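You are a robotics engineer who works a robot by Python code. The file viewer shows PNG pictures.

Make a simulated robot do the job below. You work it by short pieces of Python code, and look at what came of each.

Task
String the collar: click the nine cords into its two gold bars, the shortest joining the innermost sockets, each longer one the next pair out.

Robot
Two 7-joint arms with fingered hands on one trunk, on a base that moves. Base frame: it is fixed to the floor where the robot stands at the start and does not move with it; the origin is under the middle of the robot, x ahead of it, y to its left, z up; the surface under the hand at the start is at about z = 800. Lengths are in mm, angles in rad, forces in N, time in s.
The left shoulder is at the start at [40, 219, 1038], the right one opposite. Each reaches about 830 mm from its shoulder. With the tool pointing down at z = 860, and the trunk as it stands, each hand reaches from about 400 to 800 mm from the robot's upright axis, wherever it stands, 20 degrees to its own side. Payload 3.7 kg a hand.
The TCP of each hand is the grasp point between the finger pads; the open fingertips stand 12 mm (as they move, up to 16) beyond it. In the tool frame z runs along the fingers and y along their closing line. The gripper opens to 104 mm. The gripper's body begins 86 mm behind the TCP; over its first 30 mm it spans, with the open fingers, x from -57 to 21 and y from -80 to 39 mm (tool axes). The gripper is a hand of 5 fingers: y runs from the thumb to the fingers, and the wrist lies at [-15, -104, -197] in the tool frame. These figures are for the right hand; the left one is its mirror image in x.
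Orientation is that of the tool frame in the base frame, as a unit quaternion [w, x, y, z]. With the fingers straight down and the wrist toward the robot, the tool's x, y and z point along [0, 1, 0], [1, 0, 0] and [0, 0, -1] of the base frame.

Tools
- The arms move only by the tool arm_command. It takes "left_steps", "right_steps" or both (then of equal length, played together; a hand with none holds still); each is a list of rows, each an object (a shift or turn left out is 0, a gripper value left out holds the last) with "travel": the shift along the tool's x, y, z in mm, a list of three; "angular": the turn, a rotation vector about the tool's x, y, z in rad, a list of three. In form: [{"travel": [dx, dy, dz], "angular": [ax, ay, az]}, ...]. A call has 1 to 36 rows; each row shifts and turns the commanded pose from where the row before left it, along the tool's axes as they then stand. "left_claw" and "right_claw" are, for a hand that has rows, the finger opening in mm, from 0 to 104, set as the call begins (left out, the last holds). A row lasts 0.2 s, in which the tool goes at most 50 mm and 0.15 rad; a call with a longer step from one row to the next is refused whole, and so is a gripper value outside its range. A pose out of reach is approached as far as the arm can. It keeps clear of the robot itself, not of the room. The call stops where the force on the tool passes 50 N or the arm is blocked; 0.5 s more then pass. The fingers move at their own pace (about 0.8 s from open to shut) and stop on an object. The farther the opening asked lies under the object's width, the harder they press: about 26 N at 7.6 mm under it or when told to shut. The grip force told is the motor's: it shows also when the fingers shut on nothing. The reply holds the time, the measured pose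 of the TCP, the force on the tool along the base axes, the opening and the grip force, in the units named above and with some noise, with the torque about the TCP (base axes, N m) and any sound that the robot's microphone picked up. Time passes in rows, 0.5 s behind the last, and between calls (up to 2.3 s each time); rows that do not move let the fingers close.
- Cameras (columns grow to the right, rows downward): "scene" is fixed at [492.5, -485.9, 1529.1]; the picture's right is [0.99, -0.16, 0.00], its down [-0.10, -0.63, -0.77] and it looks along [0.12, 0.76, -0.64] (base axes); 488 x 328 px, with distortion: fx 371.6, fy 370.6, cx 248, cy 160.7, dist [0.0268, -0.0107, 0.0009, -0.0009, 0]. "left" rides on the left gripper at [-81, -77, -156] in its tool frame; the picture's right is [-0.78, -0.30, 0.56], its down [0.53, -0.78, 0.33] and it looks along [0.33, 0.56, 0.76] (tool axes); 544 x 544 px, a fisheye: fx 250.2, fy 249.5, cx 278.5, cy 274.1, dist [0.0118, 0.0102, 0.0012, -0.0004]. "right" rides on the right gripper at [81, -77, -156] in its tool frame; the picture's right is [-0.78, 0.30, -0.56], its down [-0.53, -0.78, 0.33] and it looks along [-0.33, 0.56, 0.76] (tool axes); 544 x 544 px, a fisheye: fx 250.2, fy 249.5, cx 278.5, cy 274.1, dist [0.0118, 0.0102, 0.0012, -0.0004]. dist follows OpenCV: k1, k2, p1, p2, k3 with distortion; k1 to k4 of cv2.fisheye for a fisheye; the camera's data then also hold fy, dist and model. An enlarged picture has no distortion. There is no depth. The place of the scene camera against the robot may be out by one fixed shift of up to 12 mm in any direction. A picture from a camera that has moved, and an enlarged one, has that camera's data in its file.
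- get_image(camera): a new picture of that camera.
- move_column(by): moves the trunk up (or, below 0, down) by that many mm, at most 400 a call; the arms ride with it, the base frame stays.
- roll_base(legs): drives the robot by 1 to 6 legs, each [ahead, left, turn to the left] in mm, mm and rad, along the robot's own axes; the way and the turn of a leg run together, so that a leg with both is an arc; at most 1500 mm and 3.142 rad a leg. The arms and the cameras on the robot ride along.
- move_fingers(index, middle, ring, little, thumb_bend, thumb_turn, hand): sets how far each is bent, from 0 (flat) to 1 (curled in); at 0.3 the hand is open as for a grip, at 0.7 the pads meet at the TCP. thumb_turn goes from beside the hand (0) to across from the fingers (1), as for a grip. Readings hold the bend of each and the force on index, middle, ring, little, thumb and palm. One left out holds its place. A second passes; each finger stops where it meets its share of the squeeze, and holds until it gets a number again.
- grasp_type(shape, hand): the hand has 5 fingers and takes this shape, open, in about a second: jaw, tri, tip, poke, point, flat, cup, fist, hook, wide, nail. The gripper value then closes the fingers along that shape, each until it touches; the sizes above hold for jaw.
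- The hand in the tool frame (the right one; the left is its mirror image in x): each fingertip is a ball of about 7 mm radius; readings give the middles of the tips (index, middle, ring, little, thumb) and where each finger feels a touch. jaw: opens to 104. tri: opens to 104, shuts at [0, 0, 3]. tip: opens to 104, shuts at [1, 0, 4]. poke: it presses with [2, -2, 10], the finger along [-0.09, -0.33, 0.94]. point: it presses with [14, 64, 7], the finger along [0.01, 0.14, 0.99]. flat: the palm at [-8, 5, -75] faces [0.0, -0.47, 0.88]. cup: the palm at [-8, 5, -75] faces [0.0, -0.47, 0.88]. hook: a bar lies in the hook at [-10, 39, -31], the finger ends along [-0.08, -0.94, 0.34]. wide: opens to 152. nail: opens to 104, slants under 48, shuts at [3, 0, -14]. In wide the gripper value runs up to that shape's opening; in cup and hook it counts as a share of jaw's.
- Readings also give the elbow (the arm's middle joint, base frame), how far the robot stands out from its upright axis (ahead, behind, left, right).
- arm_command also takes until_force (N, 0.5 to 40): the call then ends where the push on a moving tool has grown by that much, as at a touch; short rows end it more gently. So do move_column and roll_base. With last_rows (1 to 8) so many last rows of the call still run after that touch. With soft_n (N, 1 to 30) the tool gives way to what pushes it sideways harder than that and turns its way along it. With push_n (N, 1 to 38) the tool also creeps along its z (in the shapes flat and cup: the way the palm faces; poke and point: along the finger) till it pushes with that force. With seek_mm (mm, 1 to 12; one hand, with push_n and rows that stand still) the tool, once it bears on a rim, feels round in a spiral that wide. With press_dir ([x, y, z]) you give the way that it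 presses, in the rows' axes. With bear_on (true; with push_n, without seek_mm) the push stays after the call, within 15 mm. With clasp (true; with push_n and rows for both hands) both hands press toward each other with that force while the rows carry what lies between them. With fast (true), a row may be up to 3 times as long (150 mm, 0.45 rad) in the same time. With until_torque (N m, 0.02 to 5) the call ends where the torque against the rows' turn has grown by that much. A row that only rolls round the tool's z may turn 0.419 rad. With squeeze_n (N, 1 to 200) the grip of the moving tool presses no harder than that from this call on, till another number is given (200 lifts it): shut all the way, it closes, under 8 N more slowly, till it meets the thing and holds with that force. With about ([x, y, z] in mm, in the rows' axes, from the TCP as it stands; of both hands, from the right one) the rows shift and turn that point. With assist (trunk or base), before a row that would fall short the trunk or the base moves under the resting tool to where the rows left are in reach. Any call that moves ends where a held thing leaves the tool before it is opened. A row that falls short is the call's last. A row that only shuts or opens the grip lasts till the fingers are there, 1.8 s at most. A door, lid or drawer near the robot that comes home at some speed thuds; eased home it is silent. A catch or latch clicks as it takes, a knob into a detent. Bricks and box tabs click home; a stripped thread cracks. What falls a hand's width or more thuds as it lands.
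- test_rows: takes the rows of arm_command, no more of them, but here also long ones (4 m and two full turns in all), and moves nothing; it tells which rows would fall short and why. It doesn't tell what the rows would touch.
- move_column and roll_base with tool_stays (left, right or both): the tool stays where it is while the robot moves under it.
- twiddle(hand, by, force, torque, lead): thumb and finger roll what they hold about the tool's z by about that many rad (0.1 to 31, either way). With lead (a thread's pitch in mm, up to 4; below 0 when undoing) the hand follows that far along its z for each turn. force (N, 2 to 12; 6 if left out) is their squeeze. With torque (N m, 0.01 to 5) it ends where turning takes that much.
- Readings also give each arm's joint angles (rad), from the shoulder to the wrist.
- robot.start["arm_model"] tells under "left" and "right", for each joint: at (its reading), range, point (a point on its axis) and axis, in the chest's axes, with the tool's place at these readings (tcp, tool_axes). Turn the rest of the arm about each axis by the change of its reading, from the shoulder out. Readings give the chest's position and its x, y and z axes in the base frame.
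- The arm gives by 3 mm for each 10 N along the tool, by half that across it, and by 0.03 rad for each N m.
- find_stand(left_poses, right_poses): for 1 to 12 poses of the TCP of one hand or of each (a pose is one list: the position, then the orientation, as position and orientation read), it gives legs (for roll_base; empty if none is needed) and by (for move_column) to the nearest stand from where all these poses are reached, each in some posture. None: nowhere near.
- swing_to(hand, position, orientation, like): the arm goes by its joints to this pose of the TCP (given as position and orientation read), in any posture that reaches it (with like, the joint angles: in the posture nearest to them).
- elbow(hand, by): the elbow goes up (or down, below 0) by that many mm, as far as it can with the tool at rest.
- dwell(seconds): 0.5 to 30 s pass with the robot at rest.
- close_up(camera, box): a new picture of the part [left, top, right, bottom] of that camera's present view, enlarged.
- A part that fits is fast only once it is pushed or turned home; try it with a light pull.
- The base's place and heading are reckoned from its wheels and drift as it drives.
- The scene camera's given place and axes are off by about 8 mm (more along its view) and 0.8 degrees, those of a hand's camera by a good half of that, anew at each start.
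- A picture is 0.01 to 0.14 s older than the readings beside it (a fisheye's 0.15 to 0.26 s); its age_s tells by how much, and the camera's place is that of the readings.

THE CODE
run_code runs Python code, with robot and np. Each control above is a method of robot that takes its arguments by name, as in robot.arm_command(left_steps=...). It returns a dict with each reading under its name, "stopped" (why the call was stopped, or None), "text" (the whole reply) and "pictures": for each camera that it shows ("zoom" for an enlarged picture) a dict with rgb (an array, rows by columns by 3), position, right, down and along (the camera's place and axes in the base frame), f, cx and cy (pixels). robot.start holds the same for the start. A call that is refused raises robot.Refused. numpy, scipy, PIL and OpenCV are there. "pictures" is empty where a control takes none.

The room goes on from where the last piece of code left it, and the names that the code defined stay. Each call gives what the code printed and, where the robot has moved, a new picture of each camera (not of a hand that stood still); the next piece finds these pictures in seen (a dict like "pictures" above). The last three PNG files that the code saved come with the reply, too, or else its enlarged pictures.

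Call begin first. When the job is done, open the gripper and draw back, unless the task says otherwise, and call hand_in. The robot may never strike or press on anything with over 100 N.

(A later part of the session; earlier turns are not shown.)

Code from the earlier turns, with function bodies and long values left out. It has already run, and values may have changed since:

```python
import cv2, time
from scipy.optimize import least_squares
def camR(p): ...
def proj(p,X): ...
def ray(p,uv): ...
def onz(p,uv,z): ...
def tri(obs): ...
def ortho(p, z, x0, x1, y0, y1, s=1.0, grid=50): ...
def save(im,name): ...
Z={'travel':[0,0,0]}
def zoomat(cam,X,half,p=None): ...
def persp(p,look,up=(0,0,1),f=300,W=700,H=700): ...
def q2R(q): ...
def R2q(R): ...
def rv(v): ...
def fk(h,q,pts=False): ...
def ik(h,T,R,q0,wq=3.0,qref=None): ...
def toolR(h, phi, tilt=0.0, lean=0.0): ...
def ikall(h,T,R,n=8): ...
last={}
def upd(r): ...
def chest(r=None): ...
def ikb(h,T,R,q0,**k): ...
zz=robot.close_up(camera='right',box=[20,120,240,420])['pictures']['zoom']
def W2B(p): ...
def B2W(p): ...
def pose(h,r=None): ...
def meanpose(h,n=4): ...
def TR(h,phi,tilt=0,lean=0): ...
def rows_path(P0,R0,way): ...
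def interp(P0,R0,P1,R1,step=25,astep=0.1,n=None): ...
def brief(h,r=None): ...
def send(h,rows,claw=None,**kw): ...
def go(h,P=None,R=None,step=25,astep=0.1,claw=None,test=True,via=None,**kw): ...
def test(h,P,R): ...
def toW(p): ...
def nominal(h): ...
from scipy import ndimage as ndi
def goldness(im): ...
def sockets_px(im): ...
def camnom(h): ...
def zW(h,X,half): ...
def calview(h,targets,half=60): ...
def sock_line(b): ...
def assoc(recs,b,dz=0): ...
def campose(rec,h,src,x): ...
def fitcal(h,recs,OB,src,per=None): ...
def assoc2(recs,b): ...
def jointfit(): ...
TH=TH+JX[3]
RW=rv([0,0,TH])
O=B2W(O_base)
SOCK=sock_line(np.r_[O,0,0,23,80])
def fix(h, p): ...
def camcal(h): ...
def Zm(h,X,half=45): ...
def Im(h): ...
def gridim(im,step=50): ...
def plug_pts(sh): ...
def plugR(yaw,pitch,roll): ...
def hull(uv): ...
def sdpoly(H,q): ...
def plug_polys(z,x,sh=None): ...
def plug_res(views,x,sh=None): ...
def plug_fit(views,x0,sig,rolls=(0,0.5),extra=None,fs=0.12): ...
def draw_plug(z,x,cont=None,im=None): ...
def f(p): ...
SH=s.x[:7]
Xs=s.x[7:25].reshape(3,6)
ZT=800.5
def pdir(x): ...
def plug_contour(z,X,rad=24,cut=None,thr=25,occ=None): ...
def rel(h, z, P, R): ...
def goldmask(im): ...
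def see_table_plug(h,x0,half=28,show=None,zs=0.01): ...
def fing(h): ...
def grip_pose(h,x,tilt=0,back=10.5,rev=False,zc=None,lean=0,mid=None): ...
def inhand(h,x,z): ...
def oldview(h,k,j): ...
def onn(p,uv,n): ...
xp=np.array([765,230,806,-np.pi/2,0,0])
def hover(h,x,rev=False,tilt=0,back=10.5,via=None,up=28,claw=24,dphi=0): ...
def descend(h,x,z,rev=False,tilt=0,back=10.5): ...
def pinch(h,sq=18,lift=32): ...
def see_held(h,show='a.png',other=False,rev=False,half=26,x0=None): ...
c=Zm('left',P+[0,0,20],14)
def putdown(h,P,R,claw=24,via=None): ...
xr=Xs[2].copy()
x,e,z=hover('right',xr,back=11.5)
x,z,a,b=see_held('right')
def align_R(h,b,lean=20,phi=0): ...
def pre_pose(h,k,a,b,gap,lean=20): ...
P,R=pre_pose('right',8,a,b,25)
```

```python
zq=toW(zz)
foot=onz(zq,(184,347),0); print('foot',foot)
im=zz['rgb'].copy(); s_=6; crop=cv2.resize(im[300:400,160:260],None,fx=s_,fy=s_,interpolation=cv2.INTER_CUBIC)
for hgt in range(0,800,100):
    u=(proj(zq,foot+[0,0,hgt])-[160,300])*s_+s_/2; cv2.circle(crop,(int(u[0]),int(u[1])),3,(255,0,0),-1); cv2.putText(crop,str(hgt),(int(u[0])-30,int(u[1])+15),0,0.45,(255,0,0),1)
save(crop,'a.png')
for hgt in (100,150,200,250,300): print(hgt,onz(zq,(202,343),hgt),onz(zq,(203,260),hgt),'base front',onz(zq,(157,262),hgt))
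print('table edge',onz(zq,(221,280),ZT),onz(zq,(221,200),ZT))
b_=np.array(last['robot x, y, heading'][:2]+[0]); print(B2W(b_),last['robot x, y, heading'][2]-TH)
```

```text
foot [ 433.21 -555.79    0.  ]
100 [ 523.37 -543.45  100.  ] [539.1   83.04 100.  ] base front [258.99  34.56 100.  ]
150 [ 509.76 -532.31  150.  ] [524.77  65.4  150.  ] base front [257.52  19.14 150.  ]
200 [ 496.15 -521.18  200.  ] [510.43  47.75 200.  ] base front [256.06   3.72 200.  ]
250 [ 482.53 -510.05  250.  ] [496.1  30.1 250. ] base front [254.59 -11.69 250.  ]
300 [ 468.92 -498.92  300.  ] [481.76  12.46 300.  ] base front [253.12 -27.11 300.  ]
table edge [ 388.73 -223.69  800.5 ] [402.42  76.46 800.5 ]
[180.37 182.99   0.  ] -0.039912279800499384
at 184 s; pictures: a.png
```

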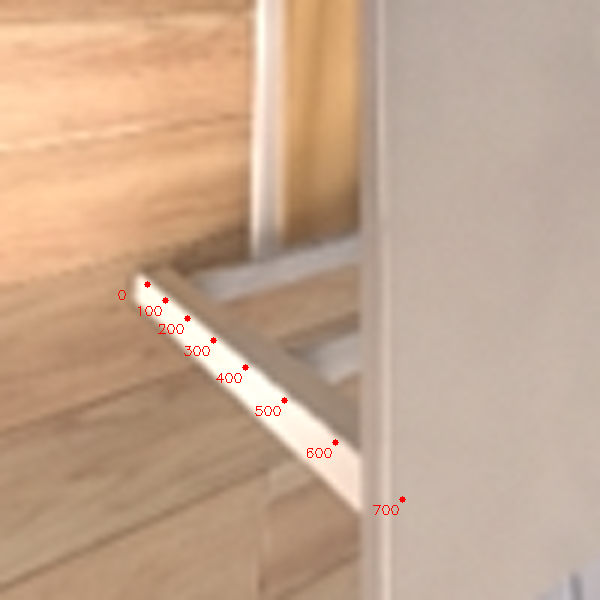

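```python
P0,R0=pose('right')
r=go('right',[600,90,945],R0,step=15,via=[([590,80,880],R0)]); print(brief('right'),fing('right'))
r=go('left',[680,400,960],TR('left',45,10)); print(brief('left'),r['stands out'])
r=upd(robot.roll_base(legs=[[70,24,0.04]]))
print(r['stopped'],r['robot x, y, heading'],B2W(r['robot x, y, heading'][:2]+[0]),r['stands out'],brief('right'),brief('left'))
```

```text
right P=[598.6  91.4 942.8] F=[-0.5 -0.5  0.9] w=2.4 g=18.6 q=[ 1.35  0.68 -0.92  1.9   1.67 -1.47 -0.15] stop=None  w=2.4 g=18.6 ff=[19.0, 0.0, 0.0, 0.0, 19.0, 0.1] tips=[4.0, 5.5, -13.2],[2.8, -14.0, -14.2] touch=[[1.3, 0.9, -8.3], None, None, None, [1.4, -8.0, -9.4]]
left P=[680.1 399.3 960.3] F=[-0.1  1.2  0.6] w=24.8 g=0.0 q=[ 1.3   0.95 -0.79  1.9   1.37 -1.53  0.03] stop=None  [541.0, 410.0, 548.0, 483.0]
None [193.8, 264.3, 0.254] [252.31 209.17   0.  ] [540.0, 410.0, 548.0, 482.0] right P=[674.6 131.5 943.3] F=[-1.1  0.5 -0.3] w=2.3 g=18.1 q=[ 1.36  0.68 -0.92  1.9   1.67 -1.47 -0.15] stop=None  left P=[743.  443.8 961.5] F=[-0.2 -0.1  0.3] w=24.8 g=0.2 q=[ 1.3   0.95 -0.78  1.9   1.37 -1.52  0.02] stop=None
at 190 s; pictures: scene, right, left
```

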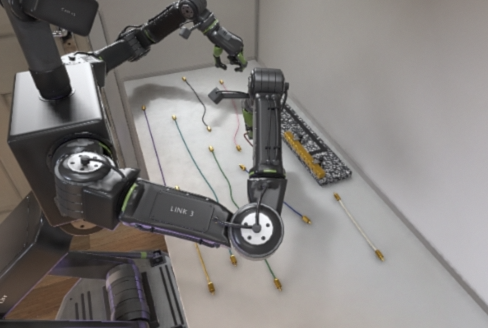

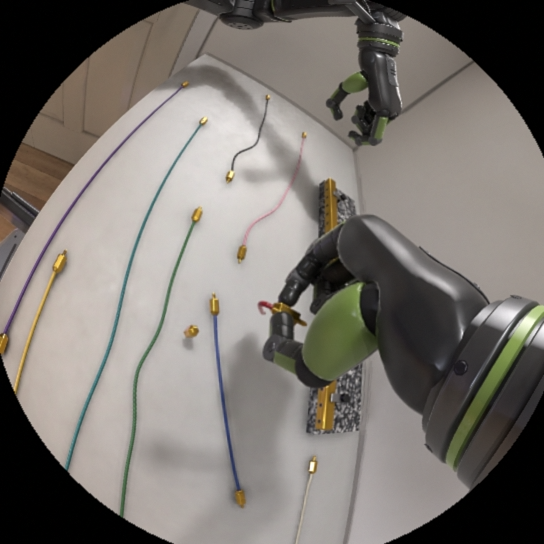

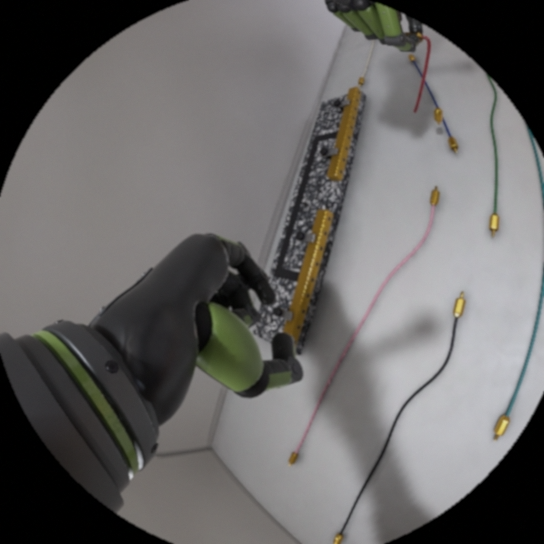

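```python
upd(robot.dwell(seconds=2)); P,R=pose('right')
c=Zm('left',P-[20,0,60],50); d=Zm('right',P-[20,0,70],70)
save(np.hstack([c['rgb'],d['rgb']]),'a.png')
```

```text
at 194 s; pictures: scene, a.png
```

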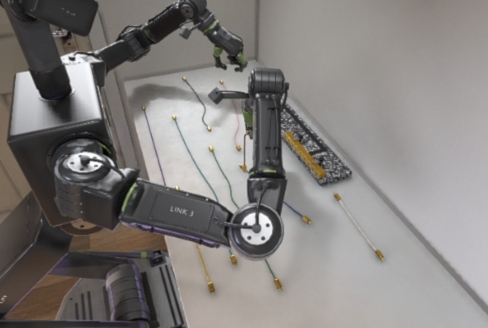

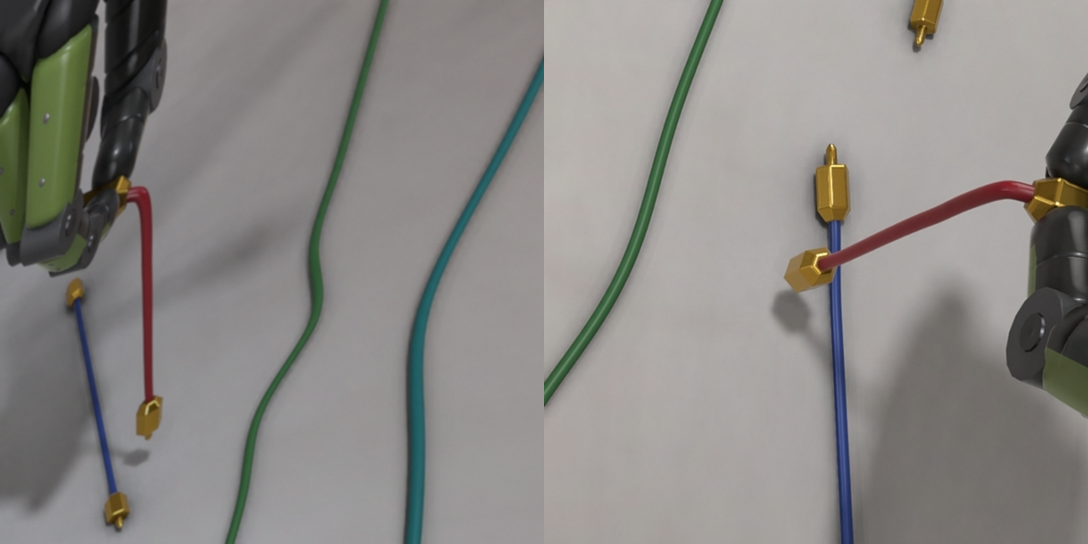

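```python
def sock_obs(z,S=None,tol=9):
    S=SOCK if S is None else S; out=[]
    for d in sockets_px(z['rgb']):
        X=onz(z,d[:2],S[0,2]); e=np.linalg.norm((S-X)[:,:2]*[0.6,1],axis=1); i=e.argmin()
        if e[i]<tol: out.append((i,np.array(d[:2])))
    return out
def localize(zs,apply=True):
    global TH,RW,O,SOCK
    ob=[(z,i,uv) for z in zs for i,uv in sock_obs(z)]
    def f(p):
        S=sock_line(np.r_[O+p[:3],p[3],0,23,80])
        return np.concatenate([(proj(z,S[i])-uv)/z['f']*np.linalg.norm(S[i]-z['position']) for z,i,uv in ob]+[[p[2]*5]])
    s=least_squares(f,np.zeros(4),loss='soft_l1',f_scale=0.7); print('  localize',len(ob),s.x[:3].round(2),round(s.x[3]*1e3,1),'mrad rms',s.fun.std().round(2))
    if apply:
        Ob=W2B(O+s.x[:3]); TH=TH+s.x[3]; RW=rv([0,0,TH]); O=B2W(Ob); SOCK=sock_line(np.r_[O,0,0,23,80]); print('  O',O,np.degrees(TH))
LZ=[Zm('left',SOCK[4],45),Zm('left',SOCK[11],50),Zm('right',SOCK[1],50),Zm('right',SOCK[13],45)]
go('left',[700,430,940],TR('left',10,15)); upd(robot.dwell(seconds=0.5))
LZ+=[Zm('left',SOCK[4],45),Zm('left',SOCK[11],50),Zm('left',SOCK[16],50)]
print([len(sock_obs(z)) for z in LZ],last['stands out'])
for z in LZ: print([tuple((onz(z,uv,O[2])-SOCK[i])[:2].round(1).tolist()) for i,uv in sock_obs(z)][::3])
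localize(LZ)
```

```text
[8, 6, 2, 6, 9, 1, 1] [495.0, 410.0, 562.0, 482.0]
[(1.4, -0.1), (1.4, 0.1), (1.3, 0.3)]
[(1.0, 0.6), (1.0, 0.7)]
[(1.3, 1.6)]
[(1.2, 1.6), (1.3, 1.6)]
[(2.2, 0.6), (2.0, 0.8), (1.8, 0.8)]
[(1.1, 1.3)]
[(0.7, 1.5)]
  localize 33 [0.97 0.94 0.3 ] 1.1 mrad rms 0.42
  O [830.49 261.86 832.65] 14.15237113139306
at 196 s; pictures: scene, left, 332_zoom.png, 333_zoom.png, 334_zoom.png
```

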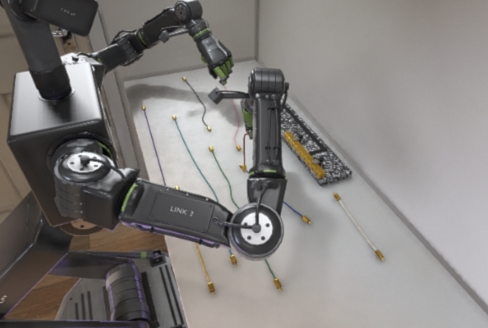

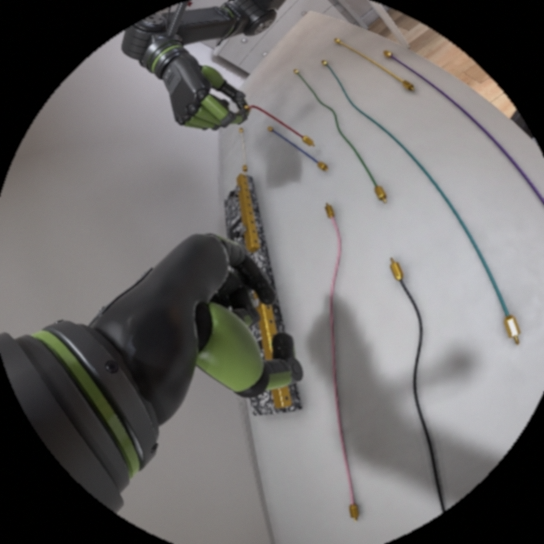

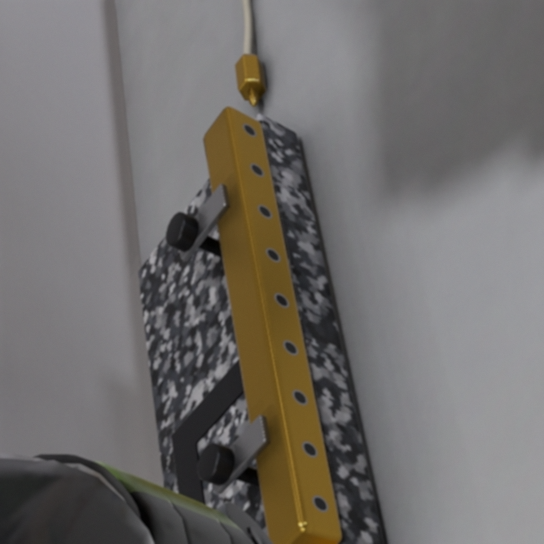

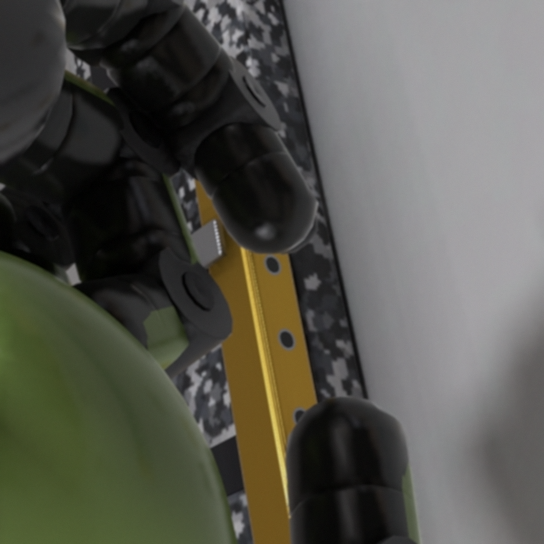

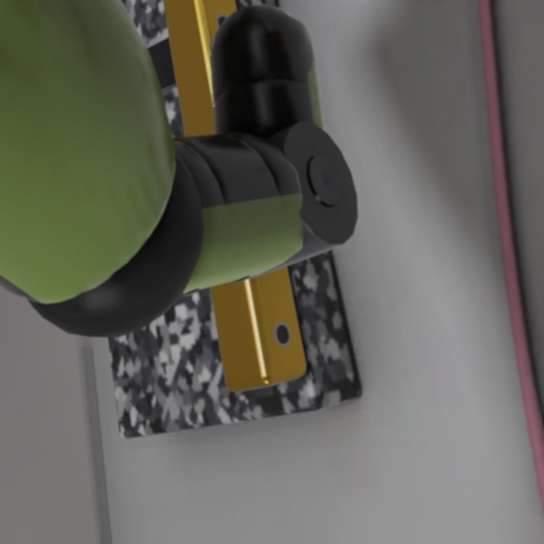

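```python
go('left',[785,490,920],TR('left',10,10)); print(brief('left'),last['stands out'])
x,z,a,b=see_held('right',show=None)
P,R=pre_pose('right',8,a,b,22)
print(test('right',P+[33,0,0],R)[:150]); print(test('right',[770,320,945],TR('right',-15,5))[:150])
R1=TR('right',-15,5)
go('right',[770,320,945],R1,step=15); upd(robot.dwell(seconds=2))
r=go('right',P,R,step=8,via=[([770,318,924],R1),([775,280,885],TR('right',-8,0,8)),([780,240,845],R)]); print(brief('right'),fing('right'))
upd(robot.dwell(seconds=0.5))
x,z,a,b=see_held('right',show=None,half=40); print('tip-sock',x[:3]+SH[6]*pdir(x)-SOCK[8],np.degrees(x[3:5]))
def mark(z,im,k,x=None):
    for j in range(18):
        c=SOCK[j]+2.4*np.stack([np.zeros(24),np.cos(np.arange(24)*np.pi/12),np.sin(np.arange(24)*np.pi/12)],1)
        if (SOCK[j]-z['position'])@z['along']>20: cv2.polylines(im,[np.round(proj(z,c)*16).astype(np.int32)],True,(255,0,0) if j==k else (0,255,0),1,cv2.LINE_AA,4)
    return im
c=Zm('left',SOCK[8]-[20,0,0],25)
save(np.hstack([mark(z,draw_plug(z,x),8),mark(c,draw_plug(c,x),8)]),'a.png')
```

```text
left P=[784.8 489.9 918.3] F=[ 0.1  0.2 -0.8] w=24.8 g=0.0 q=[ 1.23  0.87 -0.73  1.41  1.7  -1.6  -0.98] stop=None  [585.0, 409.0, 529.0, 482.0]
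  in hand [ -9.43  -3.09 -12.87] [-0.97  0.03 -0.23] roll 56 fit 0.025 218
every row is in reach
right fingertips at the last pose, as now bent (base frame): [[738.0, 424.0, 839.0], [765.0, 408.0, 876.0], [783.0, 409.0, 878.0
every row is in reach
right fingertips at the last pose, as now bent (base frame): [[663.0, 505.0, 958.0], [671.0, 497.0, 1005.0], [687.0, 495.0, 1013
right P=[785.7 229.3 823.3] F=[-0.4  0.2  0. ] w=1.6 g=17.9 q=[ 1.14  0.22 -0.86  0.96  1.83 -1.41 -0.98] stop=None  w=1.6 g=17.9 ff=[19.3, 0.1, 0.0, 0.1, 17.9, 0.0] tips=[4.3, 6.1, -12.7],[3.0, -14.4, -13.7] touch=[[2.0, 0.2, -8.2], None, None, None, [1.6, -8.7, -10.6]]
  in hand [ -8.92  -4.5  -13.07] [-0.97 -0.01 -0.23] roll 18 fit 0.04 178
tip-sock [-24.16  -1.22  -1.19] [-2.06 -0.37]
at 209 s; pictures: scene, right, left, a.png
```

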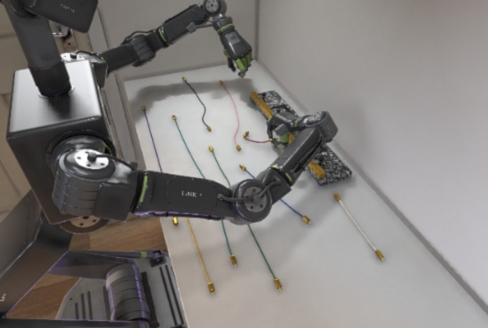

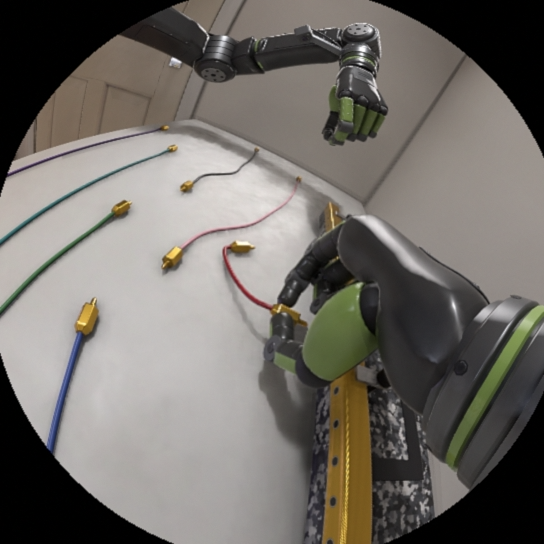

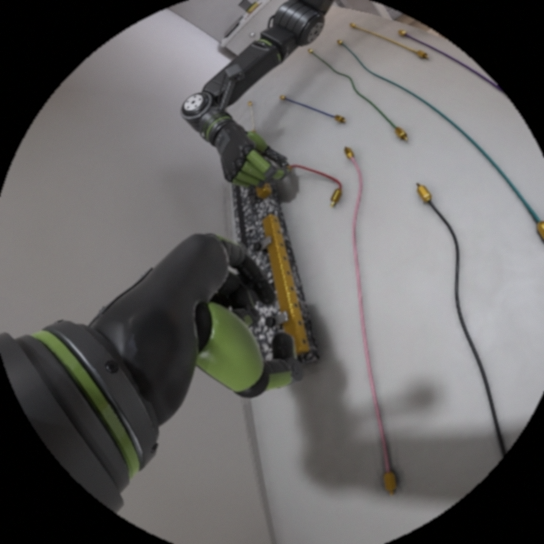

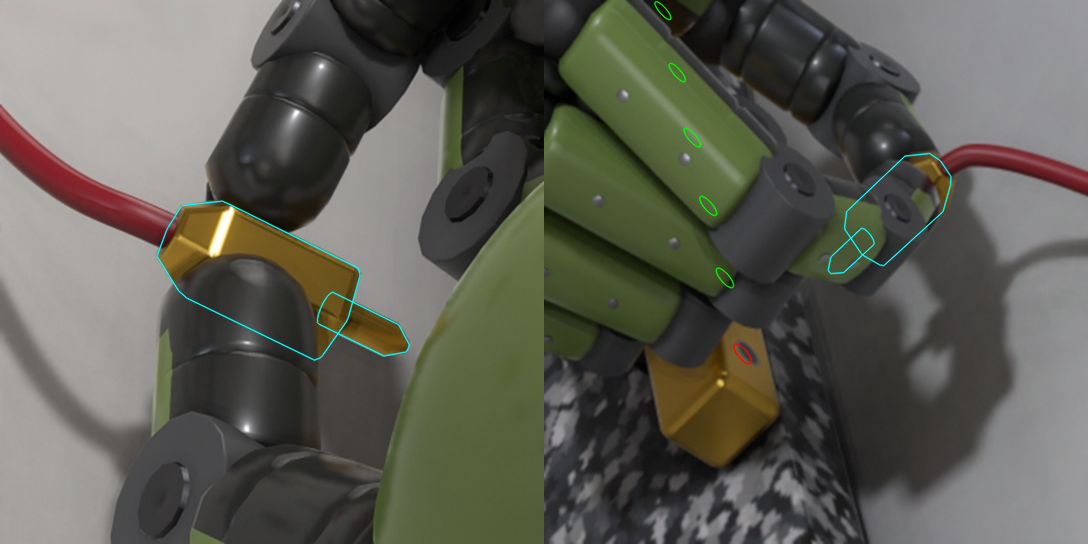

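```python
def cam_shift(zs):
    # shift of the camera (table frame) that makes the visible sockets match
    ob=[(z,i,uv) for z in zs for i,uv in sock_obs(z,tol=7)]
    if not ob: return np.zeros(3),0,0
    def f(p): return np.concatenate([(proj(z,SOCK[i]-p)-uv)/z['f']*np.linalg.norm(SOCK[i]-z['position'])/0.15 for z,i,uv in ob]+[p/0.8])
    s=least_squares(f,np.zeros(3),loss='soft_l1'); return s.x,len(ob),s.fun[:-3].std()*0.15
def see_held(h,show='a.png',rev=False,half=28,quiet=False,prev=None):
    P,R=pose(h); sg=(-1 if h=='right' else 1); tp=np.array(last[h+'_fingertips']); ym=(tp[0,1]+tp[4,1])/2+0.3
    G=P+R@[-2.5*sg,ym,-10.5]; d=R@[sg*(-1 if rev else 1),0,-0.15*(-1 if rev else 1)]; d/=np.linalg.norm(d)
    z=Zm(h,G+3*d,half); v=[(z,plug_contour(z,G,thr=66))]
    x0=np.r_[G+10*d,np.arctan2(d[1],d[0]),np.arcsin(d[2]),0]
    def extra(x):
        a=z['R'].T@(x[:3]-z['P']); b=z['R'].T@pdir(x); g=a+b*(-2.5*sg-a[0])/b[0]
        return np.array([(g[1]-ym)/0.6,(g[2]+10.3)/1.2])*0.6
    x,e=plug_fit(v,x0,[9,9,9,1,1,9],rolls=(0,0.35,0.7),extra=extra)
    a,b=inhand(h,x,z)
    if not quiet: print('  in hand',a,b.round(3),'ym',round(ym,1),'fit',round(e,3),v[0][1][1].sum())
    if show: save(draw_plug(z,x,v[0][1]),show)
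    z['cont']=v[0][1]
    return x,z,a,b
def offs(h,k,x):
    o=1 if h=='left' else -1
    zs=[Zm(h,SOCK[k]+[0,o*85,0],55)] if 2<k<15 else []
    if k in(0,1,2,15,16,17): zs=[]
    sh,n,rms=cam_shift(zs)
    e=x[:3]+SH[6]*pdir(x)+sh-SOCK[k]; print('  tip-socket',e.round(2),'angles',np.degrees(x[3:5]).round(1),'cam shift',sh.round(2),n,round(rms,2)); return e
def nudge(h,d,dR=None,step=3,about=None,**kw):
    P0,R0=pose(h); R1=R0 if dR is None else dR@R0; P1=P0+np.array(d,float)
    if about is not None and dR is not None: P1=P1+(dR@(P0-about)-(P0-about))
    return send(h,rows_path(P0,R0,interp(P0,R0,P1,R1,step,0.04)),**kw)
def force(h,s=0.8):
    r=upd(robot.dwell(seconds=s)); return B2W(r[h+'_mean force'])
e=offs('right',8,x)
def straighten(x):
    v=pdir(x); ax=np.cross(v,[1,0,0]); return rv(ax)
nudge('right',[-e[0]-7,-e[1],-e[2]],straighten(x),about=x[:3]+SH[6]*pdir(x)); print(force('right'),fing('right'))
x,z,a,b=see_held('right',show=None); e=offs('right',8,x)
save(mark(z,draw_plug(z,x,z['cont']),8),'a.png')
```

```text
tip-socket [-24.04  -0.24  -0.41] angles [-2.1 -0.4] cam shift [0.11 0.98 0.78] 3 0.01
[-0.02 -0.1  -0.07] w=1.6 g=17.8 ff=[19.3, 0.1, 0.1, 0.0, 18.0, 0.0] tips=[4.3, 6.1, -12.7],[3.0, -14.4, -13.7] touch=[[1.3, 0.5, -8.2], None, None, None, [1.7, -9.2, -12.1]]
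  in hand [ 26.38 -40.67 -71.9 ] [-0.41 -0.53 -0.75] ym -3.9 fit 1.749 195
  tip-socket [-31.34 -62.85  52.58] angles [-50.5  24.3] cam shift [-0.13  0.13  0.28] 2 0.03
at 211 s; pictures: scene, right, a.png
```

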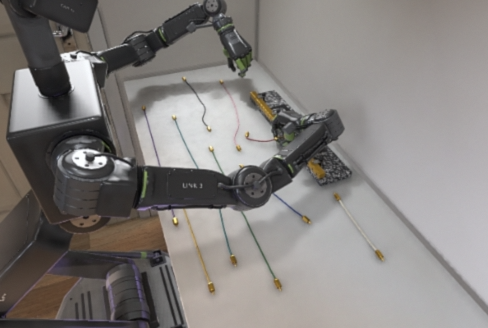

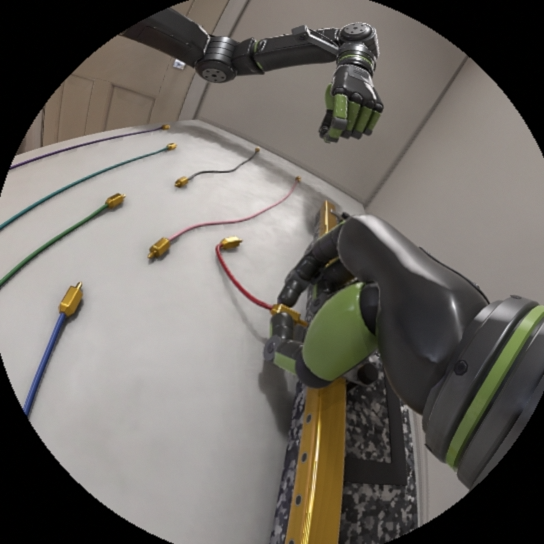

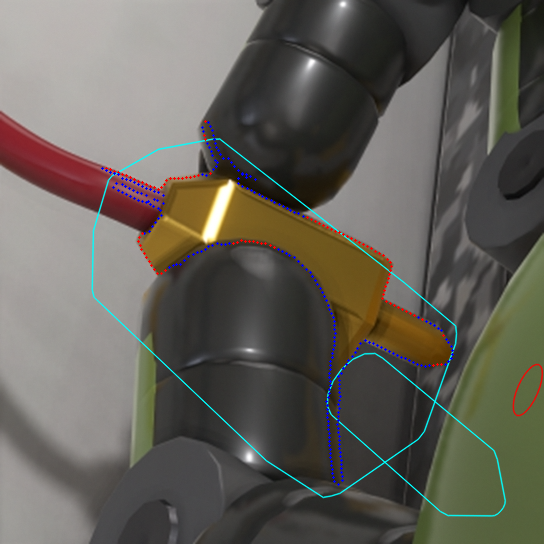

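```python
DISK=cv2.getStructuringElement(cv2.MORPH_ELLIPSE,(9,9))
def goldmask(im):
    f=ndi.gaussian_filter(im.astype(float),(0.7,0.7,0)); r,g,b=f[...,0],f[...,1],f[...,2]
    m=((r-b)/(r+10)>0.33)&(r>g*0.97)&(g>r*0.58)&(r>26)&((g-b)/(r+10)>0.17)
    m|=(r>200)&(g>170)&(r-b>22)
    m=cv2.morphologyEx(m.astype(np.uint8),cv2.MORPH_CLOSE,np.ones((3,3),np.uint8))
    m=ndi.binary_fill_holes(m).astype(np.uint8)
    m=cv2.morphologyEx(m,cv2.MORPH_OPEN,DISK)>0
    lab,n=ndi.label(m); strong=ndi.binary_erosion(((r-b)/(r+10)>0.5)&(r>60)&m,iterations=2)
    keep=np.unique(lab[strong]); return np.isin(lab,keep[keep>0])
HELD={}
def x_from(z,a,b,roll=0):
    d=z['R']@b; return np.r_[z['P']+z['R']@a,np.arctan2(d[1],d[0]),np.arcsin(d[2]/np.linalg.norm(d)),roll]
def gate(z,c,x,tol):
    q,fr,sc=c; B,Pn=plug_polys(z,x); d=np.minimum(sdpoly(B,q),sdpoly(Pn,q))/sc
    k=np.where(fr,np.abs(d)<tol,d<tol); return q[k],fr[k],sc
def see_held(h,show='a.png',rev=False,half=28,quiet=False,fresh=False,thr=60):
    P,R=pose(h); sg=(-1 if h=='right' else 1); tp=np.array(last[h+'_fingertips']); ym=(tp[0,1]+tp[4,1])/2+0.3
    s2=-1 if rev else 1
    g0=np.array([-2.5*sg,ym,-10.3]); b0=np.array([sg*s2,0,-0.16*s2]); b0/=np.linalg.norm(b0)
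    z=Zm(h,P+R@(g0+3*b0),half); c=plug_contour(z,P+R@g0,thr=thr)
    def extra(x):
        a=z['R'].T@(x[:3]-z['P']); b=z['R'].T@pdir(x); g=a+b*(-2.5*sg-a[0])/b[0]
        return np.array([(g[1]-ym)/0.6,(g[2]+10.3)/1.2])*0.6
    starts=[(g0+u*b0,b0) for u in(9,11.5)] if fresh or h not in HELD else [HELD[h]]
    best=None
    for a,b in starts:
        x=x_from(z,a,b); x0=x.copy()
        for tol,rolls in((2.2,(0,0.35,0.7)),(0.8,(0,))):
            x,e=plug_fit([(z,gate(z,c,x,tol))],x,[3,3,3,.3,.3,9],rolls=rolls,extra=extra)
        n=gate(z,c,x,0.2)[1].sum()
        if best is None or n>best[0]: best=(n,x,e)
    n,x,e=best; a,b=inhand(h,x,z); HELD[h]=(a,b); z['cont']=c
    if not quiet: print('  in hand',a,b.round(3),'ym',round(ym,1),'fit',round(e,3),n,'of',c[1].sum())
    if show: save(draw_plug(z,x,c),show)
    return x,z,a,b
x,z,a,b=see_held('right',show=None,fresh=True); e=offs('right',8,x)
save(mark(z,draw_plug(z,x,z['cont']),8),'a.png')
```

```text
in hand [ -9.25  -4.38 -12.76] [-0.97 -0.02 -0.26] ym -3.9 fit 0.022 174 of 233
  tip-socket [-7.44  0.41 -0.49] angles [-0.9  0.7] cam shift [-0.13  0.13  0.27] 2 0.03
at 211 s; pictures: a.png
```

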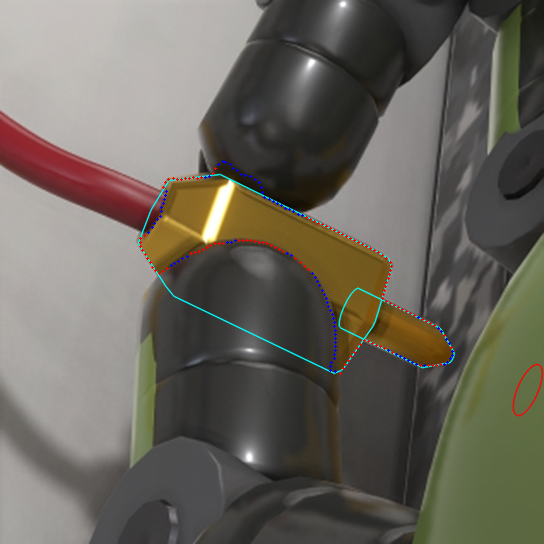

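```python
def sounds(r): return [l for l in r['text'].split('\n') if not l.startswith(('left','right','t:','trunk','robot','stands','chest'))]
nudge('right',[0,-e[1],-e[2]]); Ps=pose('right')[0]
r=nudge('right',[17,0,0],step=1.0,until_force=3); print(sounds(r),pose('right')[0]-Ps,force('right'),fing('right'))
x,z,a,b=see_held('right',show=None); e=offs('right',8,x)
c=Zm('left',SOCK[8]-[10,0,0],20)
save(np.hstack([mark(z,draw_plug(z,x,z['cont']),8),c['rgb']]),'a.png')
```

```text
["stopped in row 13 (right hand): the force on the tool changed by as much as was asked; the commanded pose now lies on the row's line, as far along as the tool got"] [10.07  1.07  0.7 ] [0.15 2.1  0.36] w=1.6 g=18.1 ff=[19.6, 0.1, 0.1, 0.0, 17.7, 0.0] tips=[4.3, 6.1, -12.7],[3.0, -14.4, -13.7] touch=[[0.6, 0.7, -7.9], None, None, None, [2.8, -9.6, -11.0]]
  in hand [ -6.82  -7.22 -17.7 ] [-0.84 -0.17 -0.51] ym -3.9 fit 0.04 107 of 224
  tip-socket [ 1.57 -6.48  5.72] angles [-14.8  12.8] cam shift [0.06 0.34 0.18] 2 0.01
at 216 s; pictures: scene, right, a.png
```

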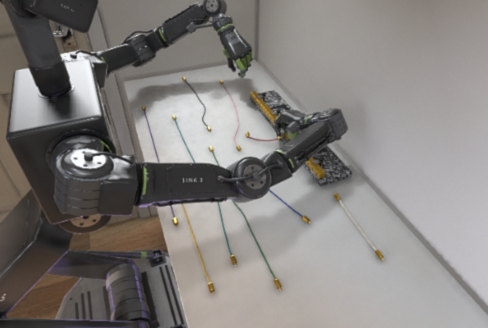

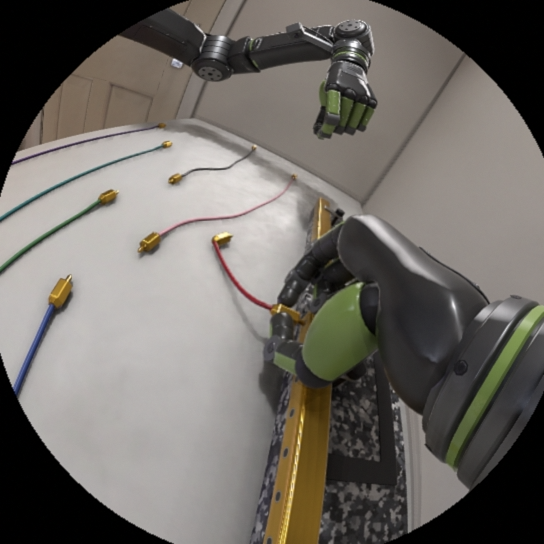

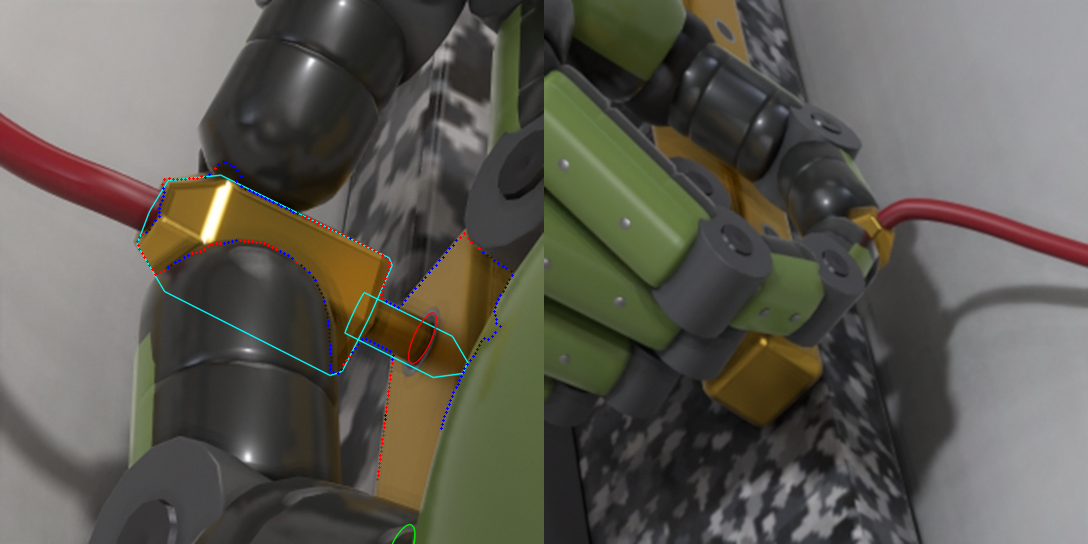

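```python
F=force('right')
for i in range(10):
    r=nudge('right',[1.0,0.15*F[1],0.15*F[2]]); s1=sounds(r); F=force('right',0.6)
    print(i,(pose('right')[0]-Ps).round(1),F.round(1),last['right_finger forces'],s1,sounds(last))
    if F[0]<-11 or any('click' in s for s in s1+sounds(last)): break
z=Zm('right',pose('right')[0]+[0,0,10],28); save(mark(z,z['rgb'].copy(),8),'a.png'); print(fing('right'))
```

```text
0 [10.   1.2  1. ] [-2.5  1.2  0. ] [19.3, 0.0, 0.0, 0.0, 17.4, 0.1] [] []
1 [10.6  1.4  0.7] [-4.6  1.5  0.9] [19.3, 0.1, 0.1, 0.1, 18.2, 0.0] [] []
2 [11.2  0.8  1. ] [-4.9  1.1  0.1] [19.0, 0.1, 0.0, 0.1, 18.3, 0.0] [] []
3 [12.   1.7  1.2] [-6.8  0.6  0.6] [20.1, 0.1, 0.0, 0.1, 20.9, 0.1] [] []
4 [14.7  1.7  0.1] [-8.5 -0.5  1.1] [20.4, 0.1, 0.0, 0.0, 23.3, 0.1] [] []
5 [14.9  1.7  0.4] [-10.9   0.    1.6] [20.0, 0.0, 0.0, 0.1, 24.7, 0.0] [] []
6 [17.6  2.8  0.9] [-13.5  -0.5   2. ] [19.7, 0.0, 0.0, 0.0, 28.8, 0.1] [] []
w=1.5 g=17.7 ff=[19.7, 0.0, 0.0, 0.0, 28.8, 0.1] tips=[3.9, 5.3, -12.9],[5.8, -14.4, -13.8] touch=[[3.3, 0.1, -7.7], None, None, None, [4.3, -9.9, -10.2]]
at 224 s; pictures: scene, right, a.png
```

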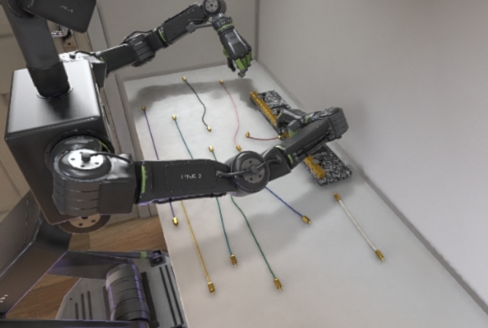

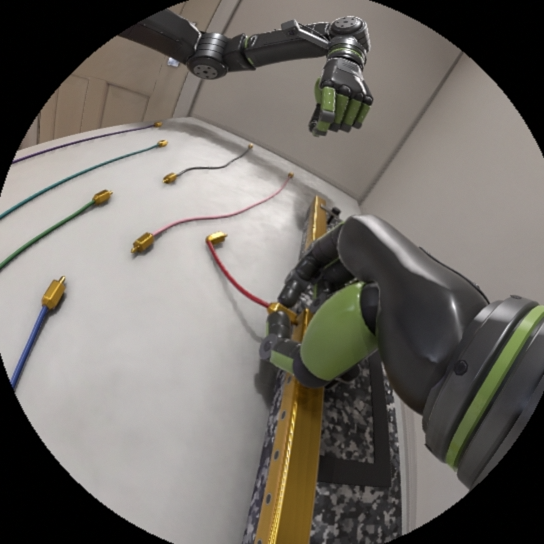

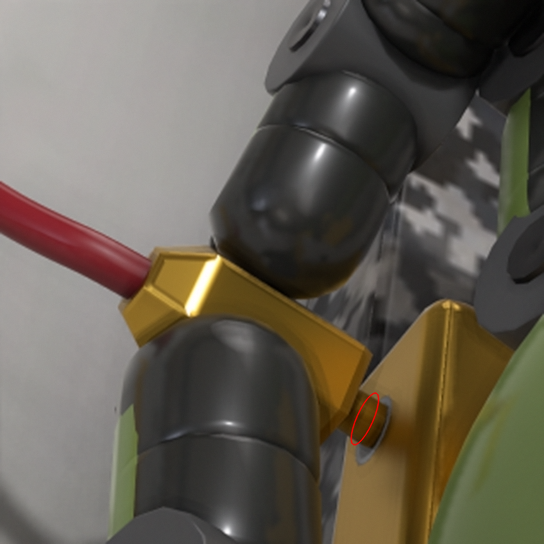

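```python
zl=[Zm('left',SOCK[11],40),Zm('left',SOCK[16],45)]
print([[tuple((onz(q,uv,O[2])-SOCK[i])[:2].round(1).tolist()) for i,uv in sock_obs(q)] for q in zl])
def bodycut(z,margin=1.0):
    # pixels whose ray passes the bar's face below or above the bar, or in front of it
    H,W=z['rgb'].shape[:2]; m=np.ones((H,W),np.uint8)
    for t0,t1 in((SOCK[0,1]-12,SOCK[8,1]+12),(SOCK[9,1]-12,SOCK[17,1]+12)):
        t0=max(t0,z['P'][1]-70); t1=min(t1,z['P'][1]+70)
        if t1<=t0: continue
        pts=np.array([[n,t,zz_] for n in(O[0]-margin,O[0]+20) for t in(t0,t1) for zz_ in(O[2]-9-margin,O[2]+10)])
        cv2.fillConvexPoly(m,np.round(hull(proj(z,pts))).astype(np.int32),0)
    return m>0
z=Zm('right',pose('right')[0]+[0,0,10],28); a,b=np.array([-9.25,-4.38,-12.76]),np.array([-0.97,-0.02,-0.26])
x=x_from(z,a+[2.5,0,0],b); c=plug_contour(z,x[:3]-8*pdir(x),thr=60)
cut=bodycut(z); k=cut[np.round(c[0][:,1]).astype(int),np.round(c[0][:,0]).astype(int)]; c=(c[0][k],c[1][k],c[2])
for tol in(2,0.7): x,e=plug_fit([(z,gate(z,c,x,tol))],x,[1,.5,.5,.2,.2,9],rolls=(0,.35,.7))
print(x[:3]-SOCK[8],np.degrees(x[3:]),inhand('right',x,z))
w=Zm('right',pose('right')[0]+[0,-25,15],70)
save(np.hstack([draw_plug(z,x,c),w['rgb']]),'a.png'); print(force('right'),last['right_ft_torque'])
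```

```text
[[(-0.7, 0.1), (-0.7, 0.2), (-0.7, 0.2), (-0.7, 0.2), (-0.8, 0.2)], [(-0.9, 0.3), (-0.9, 0.4), (-1.0, 0.4), (-1.0, 0.4)]]
[-3.46  1.35 -1.79] [  3.07 -15.41   6.56] (array([ -6.33,  -5.95, -10.32]), array([-1.  , -0.04,  0.03]))
[-13.7   -0.42   2.17] [-0.07, -0.23, -0.47]
at 225 s; pictures: scene, a.png
```

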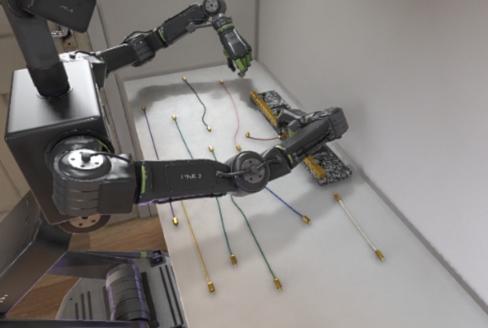

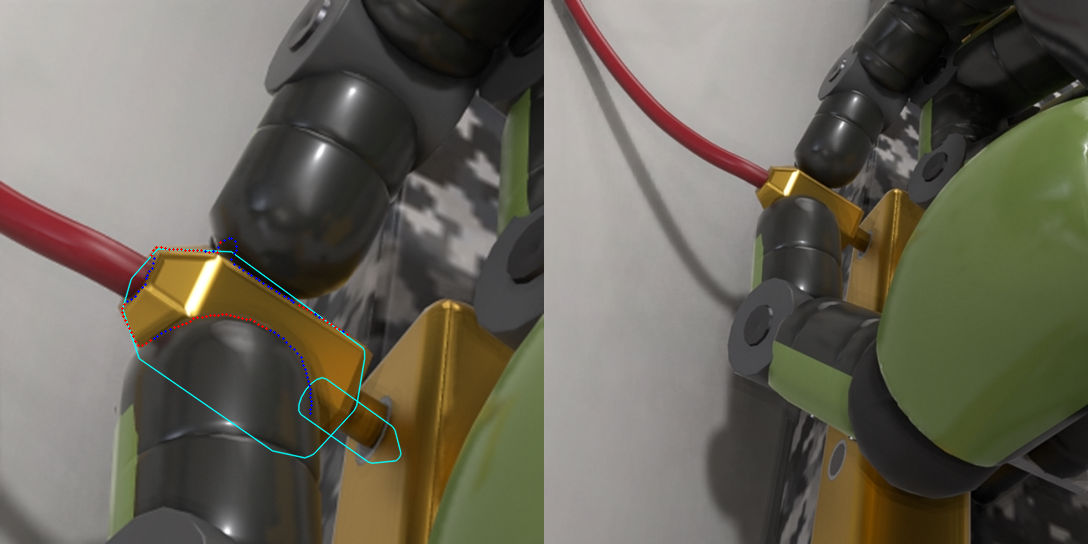

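```python
def ft(h,n=1):
    F=[];T=[]
    for i in range(n):
        r=upd(robot.dwell(seconds=0.5)); F.append(B2W(r[h+'_mean force'])); T.append(B2W(r[h+'_ft_torque']))
    return np.mean(F,0),np.mean(T,0)
def rep(h,tag=''):
    F,T=ft(h,2); tp=last[h+'_fingertips']; print(tag,(pose(h)[0]-Ps).round(1),'F',F.round(1),'T',T.round(2),last[h+'_finger forces'],tp[0],tp[4],sounds(last)); return F
nudge('right',[-4.5,-0.7,0],step=1); F=rep('right','back')
Gp=SOCK[8]-[15,0,0]
for i in range(3):
    r=nudge('right',[0,0.15*F[1],0.15*F[2]],rv([0,-0.06,-0.03]),about=Gp); F=rep('right','turn')
z=Zm('right',pose('right')[0]+[0,0,10],30); w=Zm('right',pose('right')[0]+[0,-25,15],70)
save(np.hstack([mark(z,z['rgb'].copy(),8),w['rgb']]),'a.png'); print(pose('right')[1])
```

```text
back [13.2  2.   2.2] F [-3.2  2.   1.4] T [-0.15 -0.11 -0.25] [21.3, 0.0, 0.0, 0.0, 29.9, 0.0] [3.9, 5.3, -12.9] [4.1, -14.2, -14.2] []
turn [13.4  1.4  1. ] F [-3.3 -0.2 -1. ] T [-0.01  0.01 -0.08] [21.3, 0.0, 0.0, 0.0, 22.9, 0.1] [3.9, 6.4, -12.8] [1.9, -13.1, -13.7] []
turn [15.4  1.1  2. ] F [-2.2 -1.1 -2.1] T [ 0.03  0.02 -0.05] [20.6, 0.0, 0.0, 0.0, 22.0, 0.0] [3.9, 6.4, -12.8] [1.9, -13.1, -13.7] []
turn [15.5  1.9 -0.1] F [-2.8 -1.  -2.3] T [ 0.01  0.04 -0.02] [19.1, 0.0, 0.1, 0.1, 21.5, 0.0] [3.9, 6.4, -12.8] [1.9, -13.1, -13.7] []
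[[-1.    0.01 -0.04]
 [-0.    0.94  0.34]
 [ 0.04  0.34 -0.94]]
at 232 s; pictures: scene, right, a.png
```

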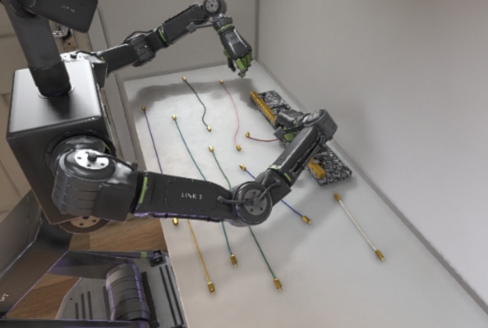

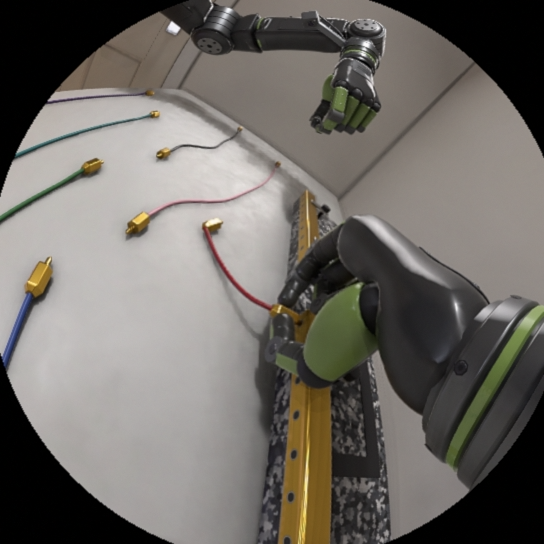

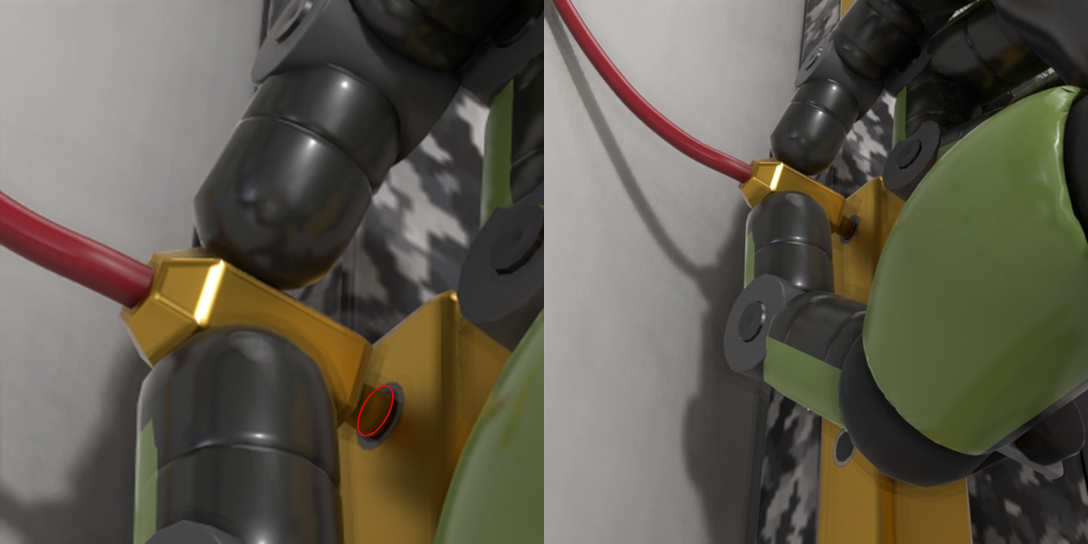

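```python
for i in range(8):
    r=nudge('right',[1.0,0.15*F[1],0.15*F[2]]); s1=sounds(r); F=rep('right',str(s1))
    if F[0]<-13 or any('click' in s for s in s1+sounds(last)): break
z=Zm('right',pose('right')[0]+[0,0,10],30); w=Zm('right',pose('right')[0]+[0,-25,15],70)
save(np.hstack([mark(z,z['rgb'].copy(),8),w['rgb']]),'a.png')
```

```text
[] [15.6  1.8 -0.1] F [-4.6 -0.4 -2.1] T [ 0.03  0.03 -0.03] [19.2, 0.0, 0.0, 0.1, 21.3, 0.0] [3.9, 6.4, -12.8] [1.9, -13.1, -13.7] []
[] [16.   1.8 -0.1] F [-6.2 -0.1 -2.1] T [ 0.02 -0.   -0.04] [19.8, 0.1, 0.0, 0.0, 21.7, 0.1] [3.9, 6.4, -12.8] [1.9, -13.1, -13.7] []
[] [16.3  2.  -0.5] F [-6.9 -0.3 -1. ] T [-0.02 -0.05 -0.08] [19.8, 0.0, 0.1, 0.0, 21.7, 0.0] [3.9, 6.4, -12.8] [1.9, -13.1, -13.7] []
[] [17.1  0.5 -0.4] F [-8.   0.6 -1.6] T [ 0.   -0.03 -0.06] [17.6, 0.1, 0.1, 0.0, 20.4, 0.0] [5.2, 5.1, -12.4] [1.9, -13.1, -13.7] []
[] [19.   1.9  0.2] F [-8.1 -1.2 -0.6] T [ 0.02  0.01 -0.08] [18.0, 0.1, 0.0, 0.0, 21.2, 0.0] [5.2, 5.1, -12.4] [1.9, -13.1, -13.7] []
[] [19.4  0.9 -0.6] F [-8.  -1.2 -0.8] T [ 0.03 -0.04 -0.12] [18.7, 0.1, 0.1, 0.0, 22.2, 0.0] [4.1, 5.6, -12.8] [1.1, -14.2, -14.5] []
[] [18.7  1.8 -0.4] F [-9.  -1.4 -0.8] T [-0.   -0.07 -0.19] [19.1, 0.0, 0.1, 0.0, 24.2, 0.0] [4.9, 5.8, -13.7] [3.0, -14.1, -14.1] []
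['heard: snap'] [20.   1.8  0.2] F [-10.6  -1.6  -0.2] T [-0.02 -0.08 -0.27] [19.3, 0.1, 0.1, 0.1, 24.9, 0.1] [4.7, 4.6, -12.3] [3.0, -14.1, -14.1] []
at 244 s; pictures: scene, right, a.png
```

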